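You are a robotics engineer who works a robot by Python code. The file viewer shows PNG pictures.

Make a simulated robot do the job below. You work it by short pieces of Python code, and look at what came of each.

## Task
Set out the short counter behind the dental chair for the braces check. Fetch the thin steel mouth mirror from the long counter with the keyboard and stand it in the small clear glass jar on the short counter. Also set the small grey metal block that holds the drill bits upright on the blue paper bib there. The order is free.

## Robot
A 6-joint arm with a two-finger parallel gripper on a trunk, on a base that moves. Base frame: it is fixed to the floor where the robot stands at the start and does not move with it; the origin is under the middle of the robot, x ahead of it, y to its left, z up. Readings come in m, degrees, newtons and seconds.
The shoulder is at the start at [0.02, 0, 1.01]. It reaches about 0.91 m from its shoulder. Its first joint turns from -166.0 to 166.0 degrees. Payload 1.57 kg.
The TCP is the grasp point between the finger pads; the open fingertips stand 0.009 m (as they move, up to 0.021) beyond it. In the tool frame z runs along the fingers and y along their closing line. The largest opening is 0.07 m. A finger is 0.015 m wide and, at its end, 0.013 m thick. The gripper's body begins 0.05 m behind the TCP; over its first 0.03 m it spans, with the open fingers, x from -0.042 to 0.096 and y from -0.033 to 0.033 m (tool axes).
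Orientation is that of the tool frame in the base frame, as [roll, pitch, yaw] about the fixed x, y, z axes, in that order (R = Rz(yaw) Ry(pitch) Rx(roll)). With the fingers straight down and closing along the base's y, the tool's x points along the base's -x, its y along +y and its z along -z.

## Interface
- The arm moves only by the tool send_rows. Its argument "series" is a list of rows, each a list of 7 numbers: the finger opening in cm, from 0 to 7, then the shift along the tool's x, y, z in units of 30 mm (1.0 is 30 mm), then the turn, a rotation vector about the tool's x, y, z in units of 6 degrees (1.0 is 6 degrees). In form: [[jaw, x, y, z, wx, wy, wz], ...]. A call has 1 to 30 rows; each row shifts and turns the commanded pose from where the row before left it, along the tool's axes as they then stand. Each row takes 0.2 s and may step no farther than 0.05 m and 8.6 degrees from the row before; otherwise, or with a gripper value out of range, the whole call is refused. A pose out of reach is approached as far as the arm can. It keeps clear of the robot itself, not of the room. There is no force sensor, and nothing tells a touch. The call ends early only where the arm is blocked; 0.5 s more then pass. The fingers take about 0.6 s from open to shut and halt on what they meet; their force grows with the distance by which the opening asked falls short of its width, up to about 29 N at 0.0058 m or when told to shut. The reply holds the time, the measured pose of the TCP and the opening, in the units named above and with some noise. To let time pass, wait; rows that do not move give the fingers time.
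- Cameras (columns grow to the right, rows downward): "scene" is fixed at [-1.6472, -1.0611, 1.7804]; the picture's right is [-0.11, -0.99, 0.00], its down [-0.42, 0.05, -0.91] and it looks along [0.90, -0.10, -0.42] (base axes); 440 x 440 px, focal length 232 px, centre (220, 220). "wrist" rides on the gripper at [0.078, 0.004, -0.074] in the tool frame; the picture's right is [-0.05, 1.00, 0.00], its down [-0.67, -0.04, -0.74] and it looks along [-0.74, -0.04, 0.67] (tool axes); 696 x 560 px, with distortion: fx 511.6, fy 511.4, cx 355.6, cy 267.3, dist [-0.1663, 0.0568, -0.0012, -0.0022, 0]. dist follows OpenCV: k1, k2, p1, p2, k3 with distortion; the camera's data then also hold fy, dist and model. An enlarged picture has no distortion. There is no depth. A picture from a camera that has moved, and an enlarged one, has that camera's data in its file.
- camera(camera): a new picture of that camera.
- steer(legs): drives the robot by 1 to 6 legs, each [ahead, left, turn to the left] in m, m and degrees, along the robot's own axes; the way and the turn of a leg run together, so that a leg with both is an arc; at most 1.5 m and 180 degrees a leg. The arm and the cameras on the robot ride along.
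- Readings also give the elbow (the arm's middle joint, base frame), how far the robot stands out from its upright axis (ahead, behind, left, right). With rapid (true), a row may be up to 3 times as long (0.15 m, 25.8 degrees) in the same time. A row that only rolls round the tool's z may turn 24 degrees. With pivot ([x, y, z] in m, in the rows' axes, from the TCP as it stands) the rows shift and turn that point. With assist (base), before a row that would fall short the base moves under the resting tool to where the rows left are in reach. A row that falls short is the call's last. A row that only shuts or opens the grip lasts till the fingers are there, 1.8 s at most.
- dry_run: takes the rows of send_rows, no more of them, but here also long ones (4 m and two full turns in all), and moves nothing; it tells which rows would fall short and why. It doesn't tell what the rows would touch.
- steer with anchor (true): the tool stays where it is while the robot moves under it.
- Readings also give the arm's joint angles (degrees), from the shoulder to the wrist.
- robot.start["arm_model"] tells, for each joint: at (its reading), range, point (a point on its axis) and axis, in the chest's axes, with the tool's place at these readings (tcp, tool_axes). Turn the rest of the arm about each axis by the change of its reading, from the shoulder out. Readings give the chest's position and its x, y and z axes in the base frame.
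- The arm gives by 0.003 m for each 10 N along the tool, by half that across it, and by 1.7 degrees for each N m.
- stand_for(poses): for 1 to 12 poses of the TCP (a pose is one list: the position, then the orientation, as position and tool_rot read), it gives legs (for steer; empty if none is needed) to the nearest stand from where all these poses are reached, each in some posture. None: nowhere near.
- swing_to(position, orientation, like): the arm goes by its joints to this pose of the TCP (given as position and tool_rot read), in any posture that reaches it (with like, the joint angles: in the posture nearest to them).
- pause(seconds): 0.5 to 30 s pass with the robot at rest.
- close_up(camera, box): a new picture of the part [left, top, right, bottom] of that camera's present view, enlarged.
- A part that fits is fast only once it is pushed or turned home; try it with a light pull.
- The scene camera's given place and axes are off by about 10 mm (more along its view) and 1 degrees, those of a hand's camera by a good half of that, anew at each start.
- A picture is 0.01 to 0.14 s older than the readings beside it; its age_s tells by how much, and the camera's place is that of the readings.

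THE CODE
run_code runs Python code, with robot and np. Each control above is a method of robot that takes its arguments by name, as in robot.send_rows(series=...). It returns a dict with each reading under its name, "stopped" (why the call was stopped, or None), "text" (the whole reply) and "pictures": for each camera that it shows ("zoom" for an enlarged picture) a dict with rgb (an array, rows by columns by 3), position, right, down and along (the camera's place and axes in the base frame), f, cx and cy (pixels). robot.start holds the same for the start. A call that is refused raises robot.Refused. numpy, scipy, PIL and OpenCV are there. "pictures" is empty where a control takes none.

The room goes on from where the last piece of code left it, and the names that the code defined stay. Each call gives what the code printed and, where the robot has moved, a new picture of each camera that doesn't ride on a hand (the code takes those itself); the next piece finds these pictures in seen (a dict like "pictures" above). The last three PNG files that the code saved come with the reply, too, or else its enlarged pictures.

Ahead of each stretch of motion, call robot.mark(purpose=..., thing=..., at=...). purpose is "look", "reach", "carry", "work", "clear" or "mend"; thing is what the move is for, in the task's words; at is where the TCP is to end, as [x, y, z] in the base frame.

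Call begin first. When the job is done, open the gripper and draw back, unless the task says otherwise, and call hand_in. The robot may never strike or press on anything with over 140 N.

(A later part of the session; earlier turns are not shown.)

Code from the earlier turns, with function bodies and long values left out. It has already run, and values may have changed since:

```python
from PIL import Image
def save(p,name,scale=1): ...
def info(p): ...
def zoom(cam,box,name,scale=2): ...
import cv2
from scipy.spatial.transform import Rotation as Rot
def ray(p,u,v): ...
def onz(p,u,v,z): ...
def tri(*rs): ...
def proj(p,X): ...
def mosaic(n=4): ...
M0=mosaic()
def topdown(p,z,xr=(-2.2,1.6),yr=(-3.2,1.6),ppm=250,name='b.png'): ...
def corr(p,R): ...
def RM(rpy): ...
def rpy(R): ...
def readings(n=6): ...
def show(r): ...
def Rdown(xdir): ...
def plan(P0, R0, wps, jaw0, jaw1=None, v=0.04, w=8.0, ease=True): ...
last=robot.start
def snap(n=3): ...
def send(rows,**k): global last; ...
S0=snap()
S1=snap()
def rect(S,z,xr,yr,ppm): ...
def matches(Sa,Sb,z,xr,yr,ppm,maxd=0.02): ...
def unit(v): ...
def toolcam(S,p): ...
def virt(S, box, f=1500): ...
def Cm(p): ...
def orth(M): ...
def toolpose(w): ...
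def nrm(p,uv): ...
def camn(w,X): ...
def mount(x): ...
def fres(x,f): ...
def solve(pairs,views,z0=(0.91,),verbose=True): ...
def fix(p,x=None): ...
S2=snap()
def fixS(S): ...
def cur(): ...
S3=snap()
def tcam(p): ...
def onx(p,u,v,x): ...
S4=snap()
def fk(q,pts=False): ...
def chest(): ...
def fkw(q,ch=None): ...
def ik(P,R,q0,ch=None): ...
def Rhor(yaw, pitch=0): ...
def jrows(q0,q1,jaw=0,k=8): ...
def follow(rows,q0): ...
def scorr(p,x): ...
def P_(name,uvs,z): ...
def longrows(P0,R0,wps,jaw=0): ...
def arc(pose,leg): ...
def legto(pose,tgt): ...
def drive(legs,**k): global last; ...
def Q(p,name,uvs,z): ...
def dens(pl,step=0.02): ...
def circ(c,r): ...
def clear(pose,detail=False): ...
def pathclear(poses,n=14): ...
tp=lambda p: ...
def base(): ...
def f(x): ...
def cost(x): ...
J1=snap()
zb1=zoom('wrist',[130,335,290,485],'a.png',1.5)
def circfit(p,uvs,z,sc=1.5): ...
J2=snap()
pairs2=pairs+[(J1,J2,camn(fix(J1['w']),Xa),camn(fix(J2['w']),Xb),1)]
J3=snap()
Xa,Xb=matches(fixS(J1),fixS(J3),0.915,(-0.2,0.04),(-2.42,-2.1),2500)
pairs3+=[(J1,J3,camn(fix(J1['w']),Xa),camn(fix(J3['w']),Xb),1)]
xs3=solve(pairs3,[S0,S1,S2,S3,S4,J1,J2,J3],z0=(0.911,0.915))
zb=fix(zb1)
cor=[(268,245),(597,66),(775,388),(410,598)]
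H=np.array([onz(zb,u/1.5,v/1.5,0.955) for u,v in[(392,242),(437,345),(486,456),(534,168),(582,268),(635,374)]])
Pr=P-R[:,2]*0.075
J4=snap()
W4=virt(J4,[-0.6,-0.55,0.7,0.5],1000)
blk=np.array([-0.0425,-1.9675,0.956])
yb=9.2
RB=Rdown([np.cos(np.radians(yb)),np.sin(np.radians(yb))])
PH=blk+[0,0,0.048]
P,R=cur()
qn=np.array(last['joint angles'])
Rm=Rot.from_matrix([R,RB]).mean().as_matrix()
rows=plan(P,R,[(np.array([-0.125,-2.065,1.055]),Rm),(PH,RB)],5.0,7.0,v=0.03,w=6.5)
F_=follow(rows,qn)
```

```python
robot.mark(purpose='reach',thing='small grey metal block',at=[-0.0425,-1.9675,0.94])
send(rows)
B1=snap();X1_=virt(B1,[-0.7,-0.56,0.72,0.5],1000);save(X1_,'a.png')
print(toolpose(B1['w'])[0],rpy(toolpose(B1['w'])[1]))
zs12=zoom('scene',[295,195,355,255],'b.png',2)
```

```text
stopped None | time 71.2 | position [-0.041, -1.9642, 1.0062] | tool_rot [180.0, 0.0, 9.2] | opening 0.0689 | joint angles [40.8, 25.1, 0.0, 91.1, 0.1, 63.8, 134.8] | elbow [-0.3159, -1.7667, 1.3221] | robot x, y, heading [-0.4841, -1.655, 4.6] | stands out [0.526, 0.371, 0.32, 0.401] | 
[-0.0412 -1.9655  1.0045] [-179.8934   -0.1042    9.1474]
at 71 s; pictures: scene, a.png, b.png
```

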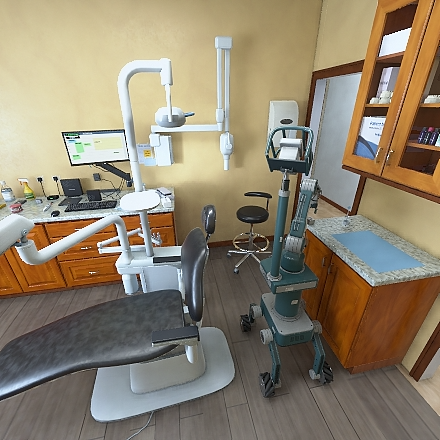

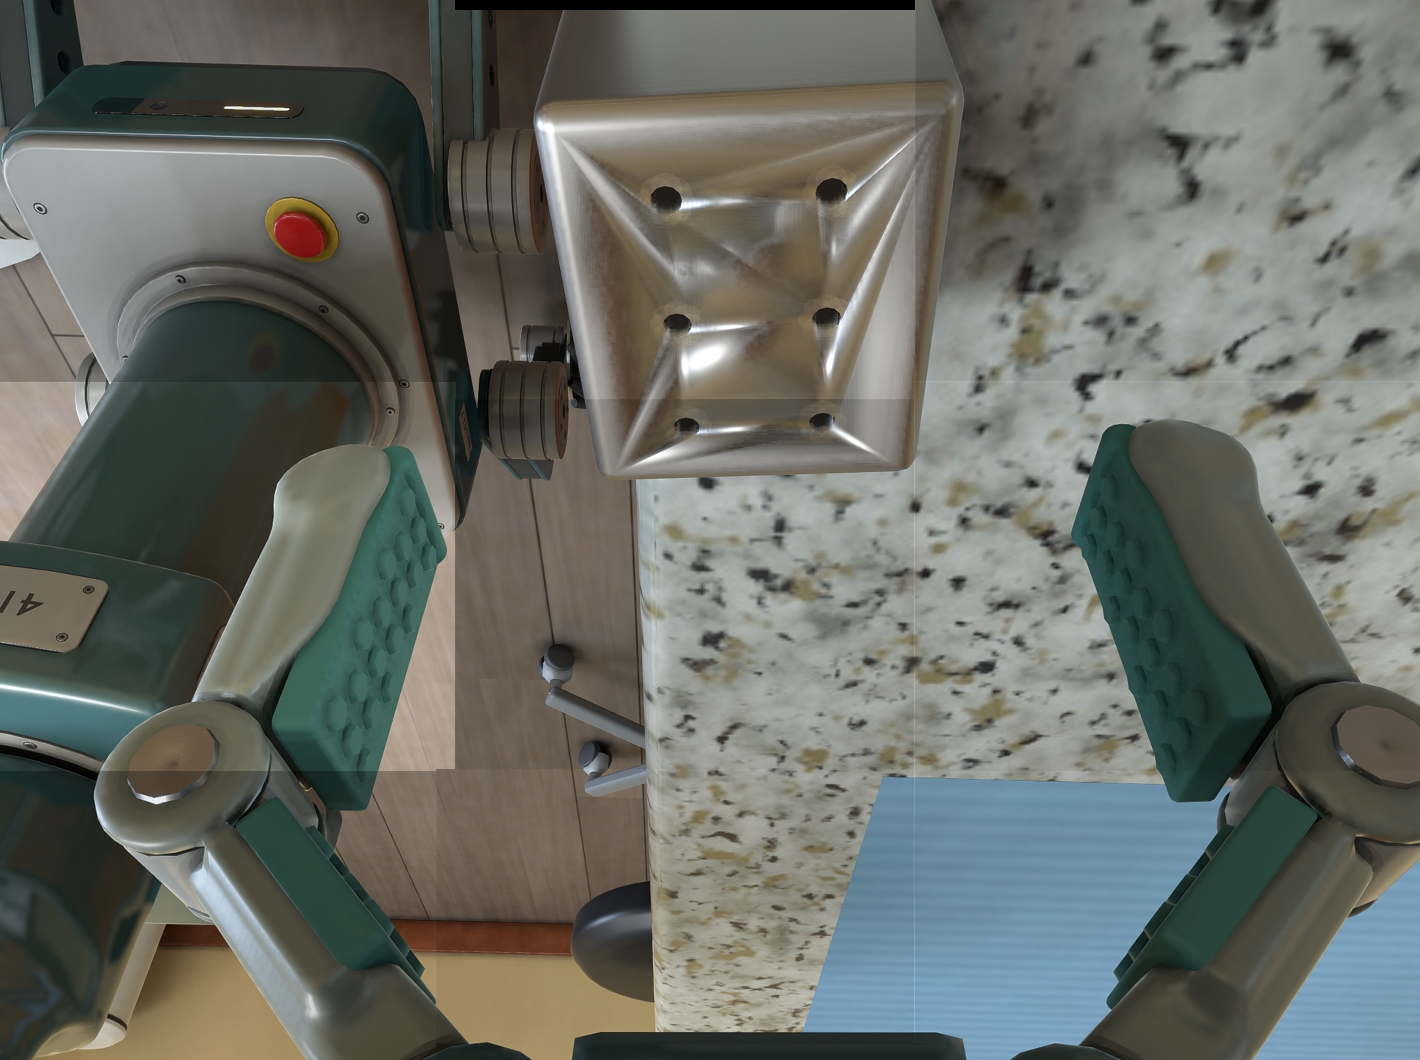

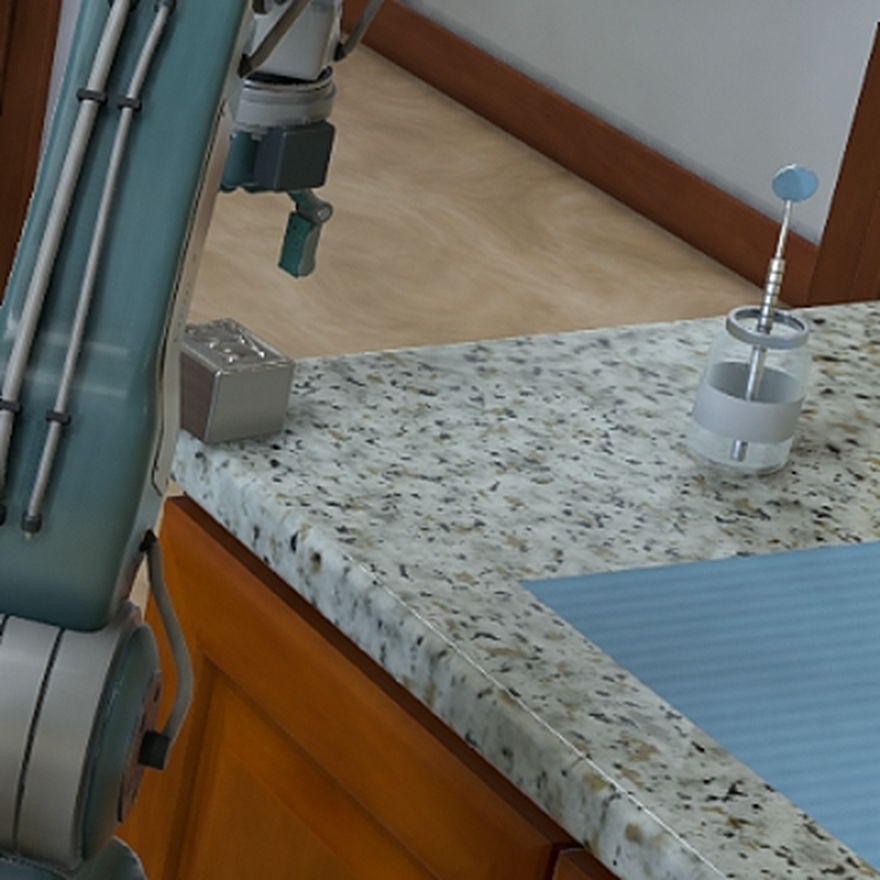

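```python
XB=fix(X1_);zb=fix(zb1)
h1=[(392,242),(437,345),(486,456),(534,168),(582,268),(635,374)];h2=[(666,199),(677,323),(686,426),(831,191),(827,318),(822,421)]
T=[tri(ray(zb,a_[0]/1.5,a_[1]/1.5),ray(XB,*b_)) for a_,b_ in zip(h1,h2)]
for t in T: print(t)
zt=np.mean([t[0][2] for t in T]);P,R=toolpose(B1['w'])
Hh=np.array([R.T@(onz(XB,*uv,zt)-P) for uv in h2]);print(zt,Hh.mean(0),np.degrees(np.arctan2(*((Hh[0]-Hh[2]+Hh[3]-Hh[5])[1::-1]))))
Cc=np.array([R.T@(onz(XB,*uv,zt-0.001)-P) for uv in[(535,108),(964,84),(912,468),(606,478)]]);print(Cc,Cc.mean(0))
print('bib corner',onz(XB,882,776,0.9145),onz(XB,1228,785,0.9145),onz(XB,805,1028,0.9145))
P_('bib',[(1322,937),(1476,921),(1702,1062),(1513,1091)],0.9145)
```

```text
(array([-0.0289, -1.9547,  0.9595]), [0.0007605332705268397, 0.0007605332705265151])
(array([-0.0464, -1.9575,  0.9593]), [0.0007341951811740885, 0.0007341951811733735])
(array([-0.0642, -1.9604,  0.9591]), [0.0007441439941104514, 0.0007441439941102899])
(array([-0.0258, -1.9743,  0.9593]), [0.0009740612788436816, 0.0009740612788429253])
(array([-0.0434, -1.9772,  0.9592]), [0.000794543040299285, 0.0007945430402989469])
(array([-0.0611, -1.9801,  0.9589]), [0.000847412721267333, 0.0008474127212673168])
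0.9592152239722762 [-0.0041  0.0005  0.0452] -0.19565717495987606
[[ 0.0247 -0.0234  0.0463]
 [ 0.025   0.0245  0.0463]
 [-0.0325  0.0246  0.0461]
 [-0.0328 -0.0225  0.0462]] [-0.0039  0.0008  0.0462]
bib corner [-0.2352 -2.0352  0.9145] [-0.2264 -2.1417  0.9145] [-0.4781 -2.0559  0.9145]
bib 0.9145 [(-0.226, -2.046), (-0.203, -2.375), (-0.654, -2.409), (-0.683, -2.079)]
at 71 s; pictures: none, as the robot has not moved
```

```python
P,R=cur()
tgt=P+R@np.array([-0.004,0.0007,0.0]);tgt[2]=0.9445
rows=plan(P,R,[(tgt,RB)],7,7,v=0.018)
rows+=[[5.6,0,0,0,0,0,0],[0,0,0,0,0,0,0]]
send(rows)
B2=snap();X2_=virt(B2,[-0.7,-0.56,0.72,0.5],900);save(X2_,'a.png')
print(toolpose(B2['w'])[0])
```

```text
stopped None | time 73.8 | position [-0.0462, -1.9657, 0.9442] | tool_rot [-179.9, 0.2, 9.3] | opening 0.0498 | joint angles [41.1, 28.9, 0.0, 95.6, 0.0, 55.6, 134.5] | elbow [-0.2974, -1.7799, 1.3072] | robot x, y, heading [-0.4842, -1.655, 4.6] | stands out [0.522, 0.371, 0.32, 0.403] | 
[-0.0444 -1.9661  0.944 ]
at 74 s; pictures: scene, a.png
```

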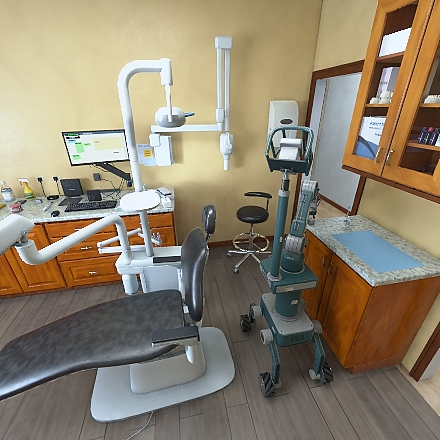

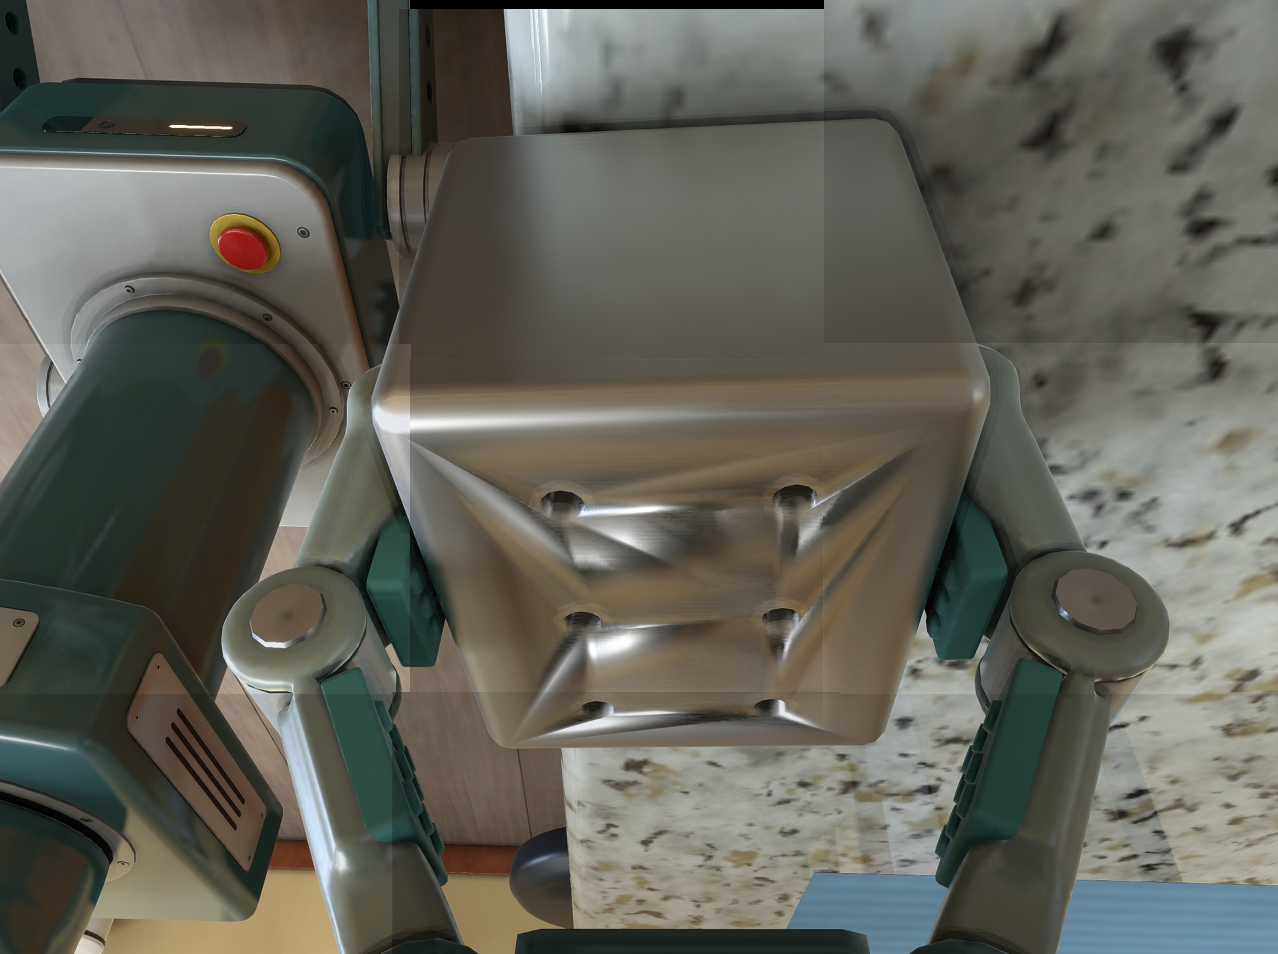

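```python
P,R=cur();zg=P[2];print(zg)
RB2=Rdown([np.cos(np.radians(4.6)),np.sin(np.radians(4.6))])
pl=np.array([-0.385,-2.185,zg+0.001])
robot.mark(purpose='carry',thing='small grey metal block',at=[float(v) for v in pl])
wps=[(P+[-0.003,-0.004,0.03],R),(np.array([-0.11,-2.005,zg+0.055]),R),(np.array([-0.33,-2.148,zg+0.052]),RB2),(pl+[0,0,0.012],RB2)]
rows=plan(P,R,wps,0,0,v=0.03)
print(len(rows),robot.dry_run(series=rows)['text'])
send(rows)
B3=snap();X3_=virt(B3,[-0.7,-0.56,0.72,0.5],900);save(X3_,'a.png')
print(toolpose(B3['w'])[0],rpy(toolpose(B3['w'])[1]))
zs13=zoom('scene',[325,195,395,265],'b.png',2)
```

```text
0.9440787059143025
16 every row is in reach
stopped None | time 77.5 | position [-0.3859, -2.1864, 0.9537] | tool_rot [-179.8, -0.2, 4.5] | opening 0.0498 | joint angles [86.0, 29.9, 0.0, 92.1, 0.4, 58.1, 94.1] | elbow [-0.4329, -1.868, 1.3054] | robot x, y, heading [-0.4842, -1.655, 4.6] | stands out [0.375, 0.373, 0.32, 0.584] | 
[-0.3842 -2.1862  0.9537] [-179.6986   -0.3305    4.4613]
at 77 s; pictures: scene, a.png, b.png
```

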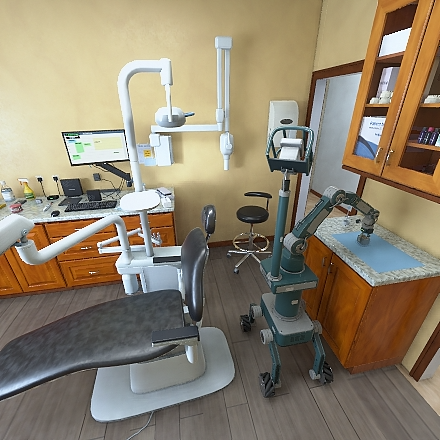

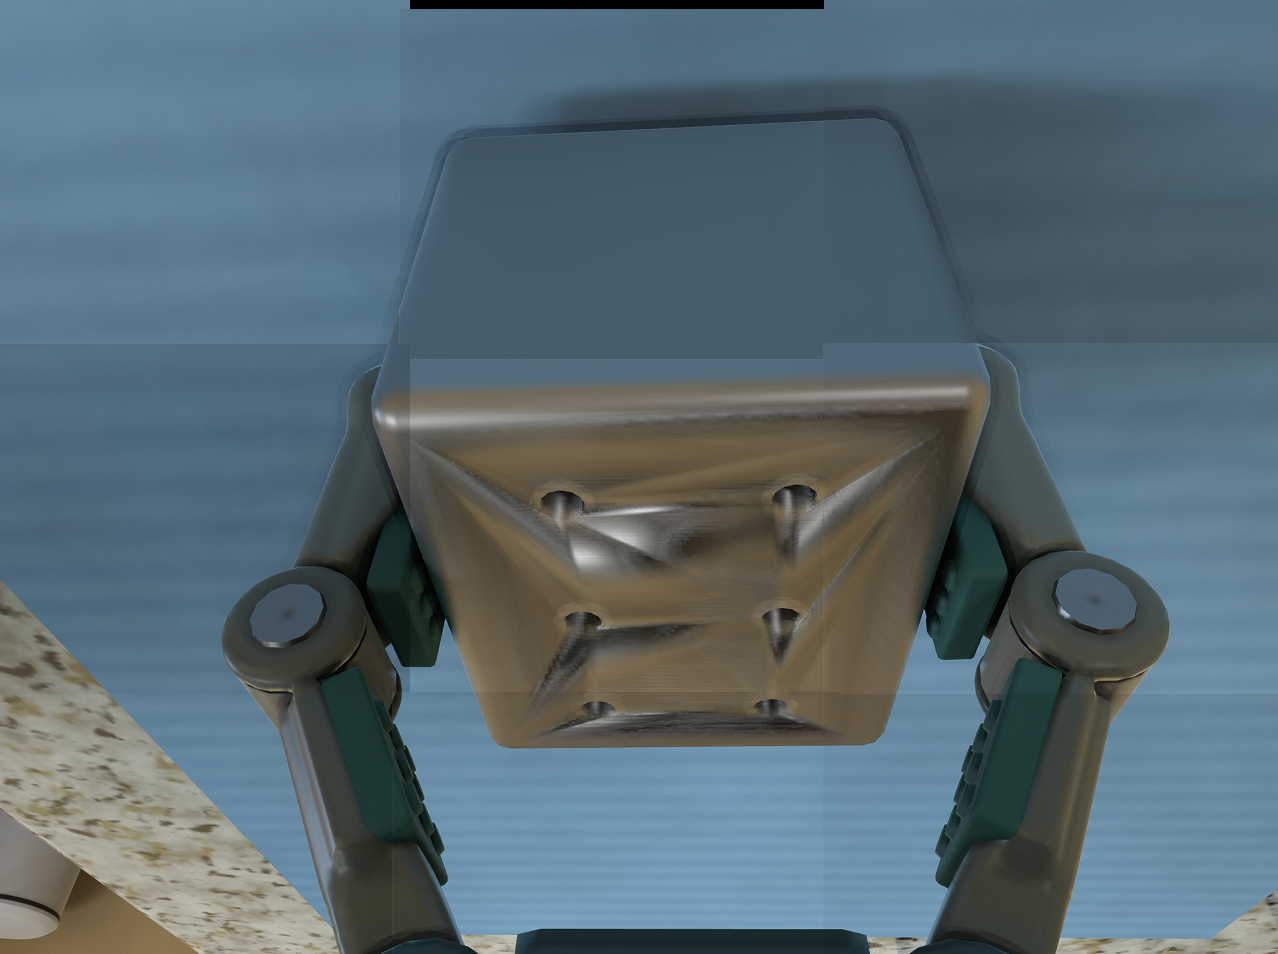

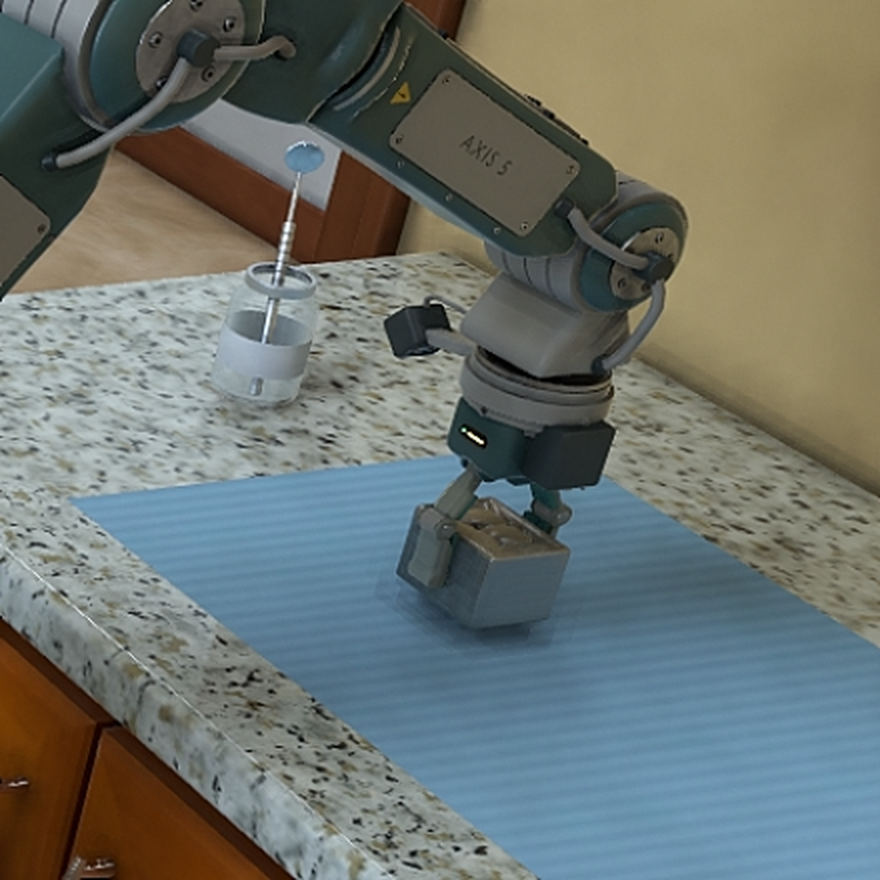

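```python
dz=0.0105/0.03
send([[0,0,0,dz*0.55,0,0,0],[0,0,0,dz*0.3,0,0,0],[0,0,0,dz*0.15,0,0,0]])
P,R=cur();print(P)
if P[2]<0.9475:
    Pend=np.array([-0.39,-2.08,1.09])
    robot.mark(purpose='clear',thing='small grey metal block',at=[float(v) for v in Pend])
    rows=[[5.8,0,0,0,0,0,0],[7,0,0,0,0,0,0],[7,0,0,0,0,0,0]]+plan(P,R,[(P+[0,0,0.06],R),(Pend,R)],7,7,v=0.028)
    send(rows)
    zs14=zoom('scene',[325,195,395,265],'b.png',2)
    save(robot.camera(camera='wrist')['pictures']['wrist'],'a.png')
```

```text
stopped None | time 78.3 | position [-0.3855, -2.1867, 0.9453] | tool_rot [-179.7, -0.2, 4.5] | opening 0.0498 | joint angles [86.0, 30.7, 0.0, 92.5, 0.3, 57.0, 94.0] | elbow [-0.4336, -1.872, 1.2981] | robot x, y, heading [-0.4842, -1.655, 4.6] | stands out [0.375, 0.373, 0.32, 0.585] | 
[-0.3859 -2.1871  0.9447]
stopped None | time 81.7 | position [-0.3892, -2.0782, 1.0895] | tool_rot [-179.9, -0.1, 4.6] | opening 0.0698 | joint angles [84.4, 6.8, 0.0, 102.7, 0.3, 70.6, 95.7] | elbow [-0.4537, -1.7339, 1.3657] | robot x, y, heading [-0.4842, -1.655, 4.6] | stands out [0.375, 0.372, 0.32, 0.482] |
at 82 s; pictures: scene, b.png, a.png
```

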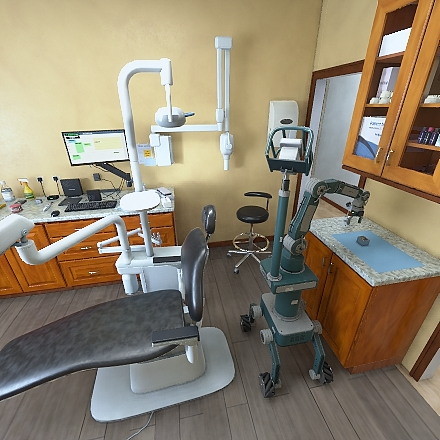

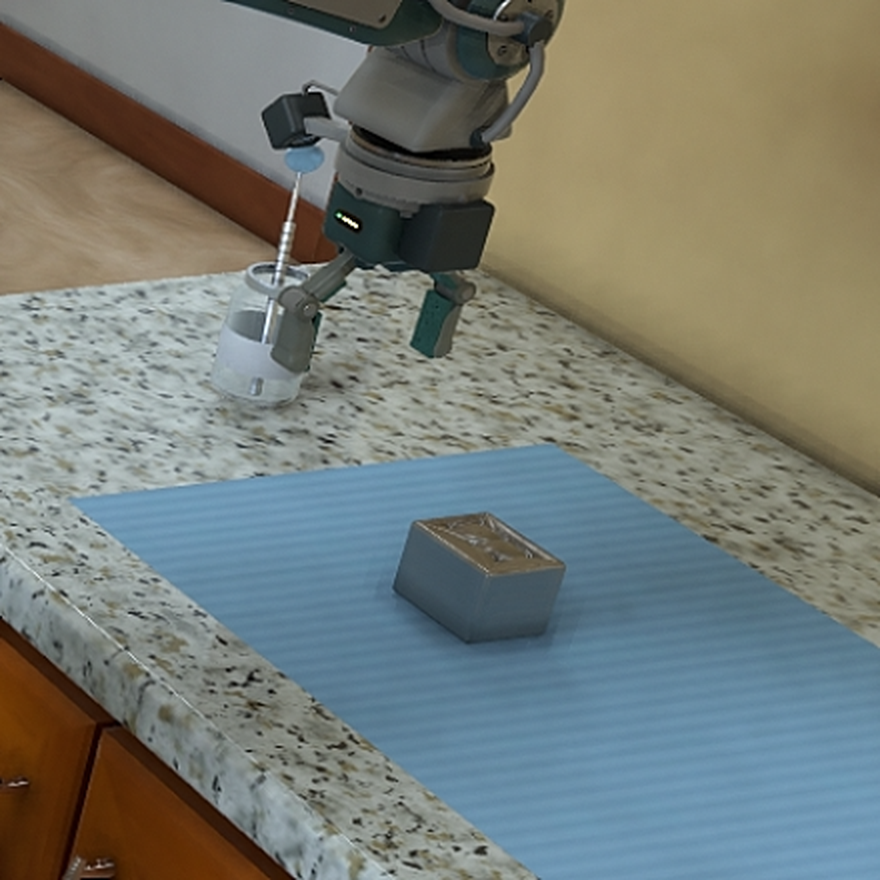

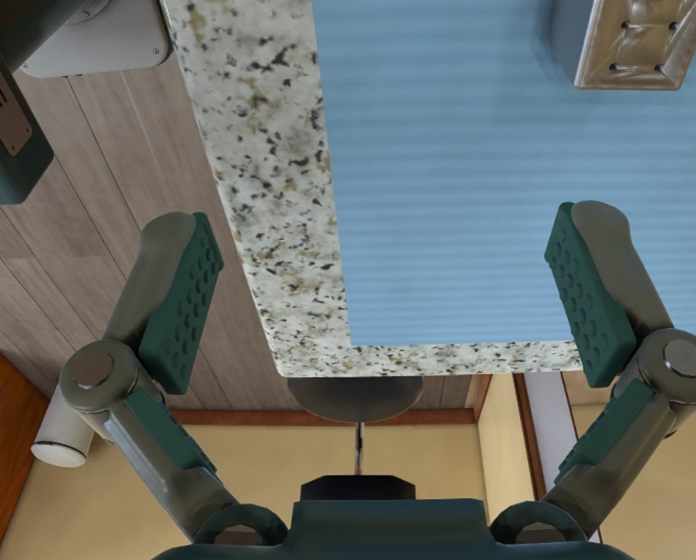

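```python
M4=mosaic(4)
d=np.abs(cv2.GaussianBlur(M4['rgb'],(5,5),0).astype(int)-cv2.GaussianBlur(M0['rgb'],(5,5),0).astype(int)).max(2)
im=M4['rgb'].copy();im[d>45]=[255,0,255];Image.fromarray(im[400:]).resize((1320,1020)).save('a.png')
Q(XB,'castors now',[(557,662),(594,758)],0.025)
```

```text
castors now 0.025 [(-1.433, -1.833), (-1.755, -1.907)]
at 82 s; pictures: a.png
```

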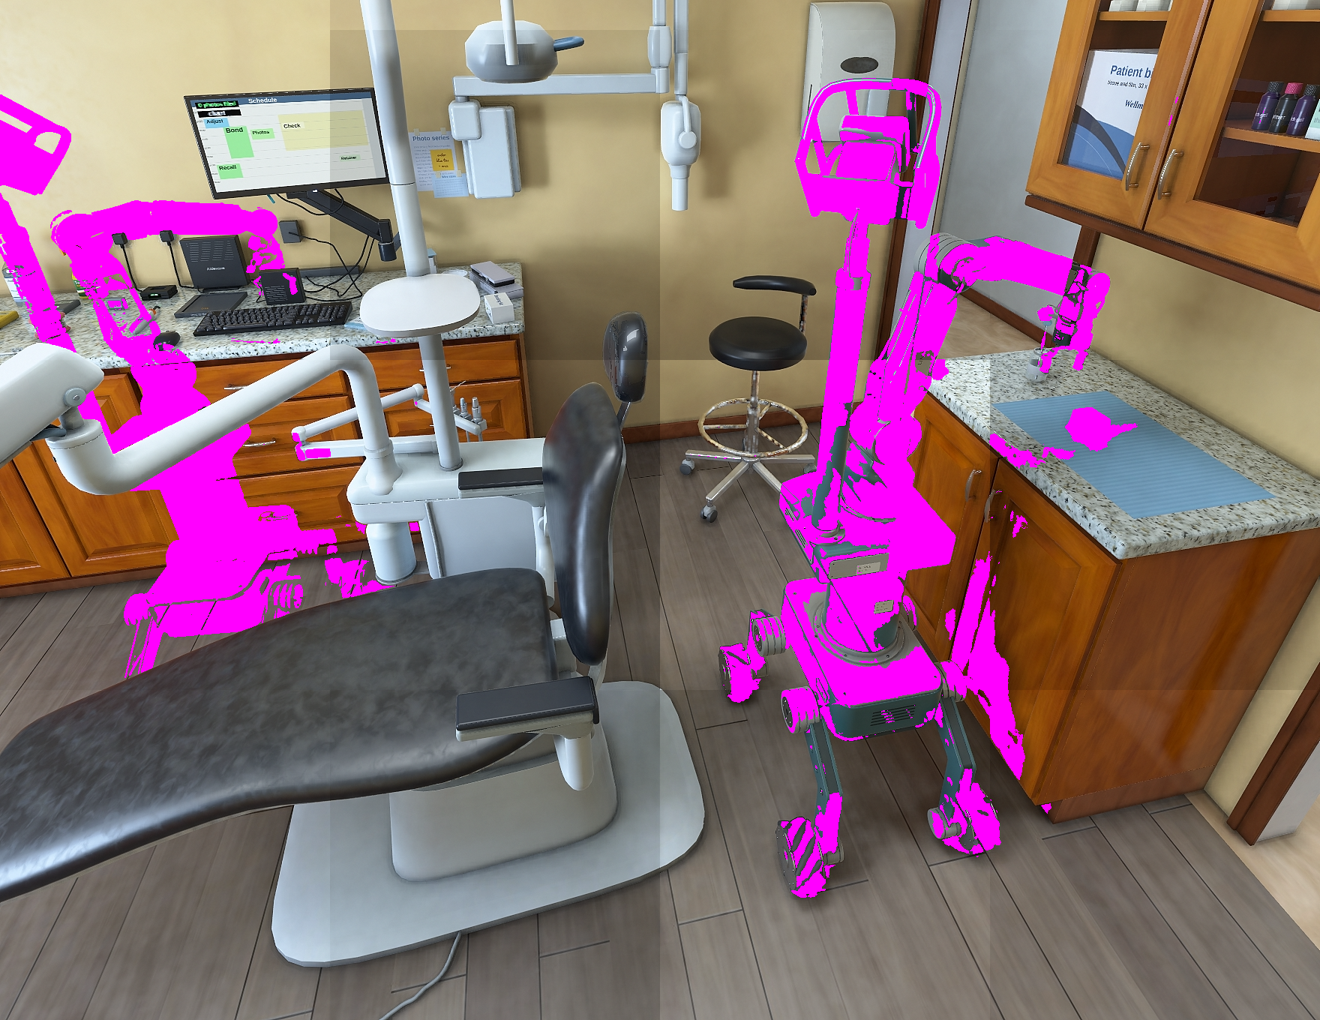

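Request:
hand_in()

```text
Handed in.
```

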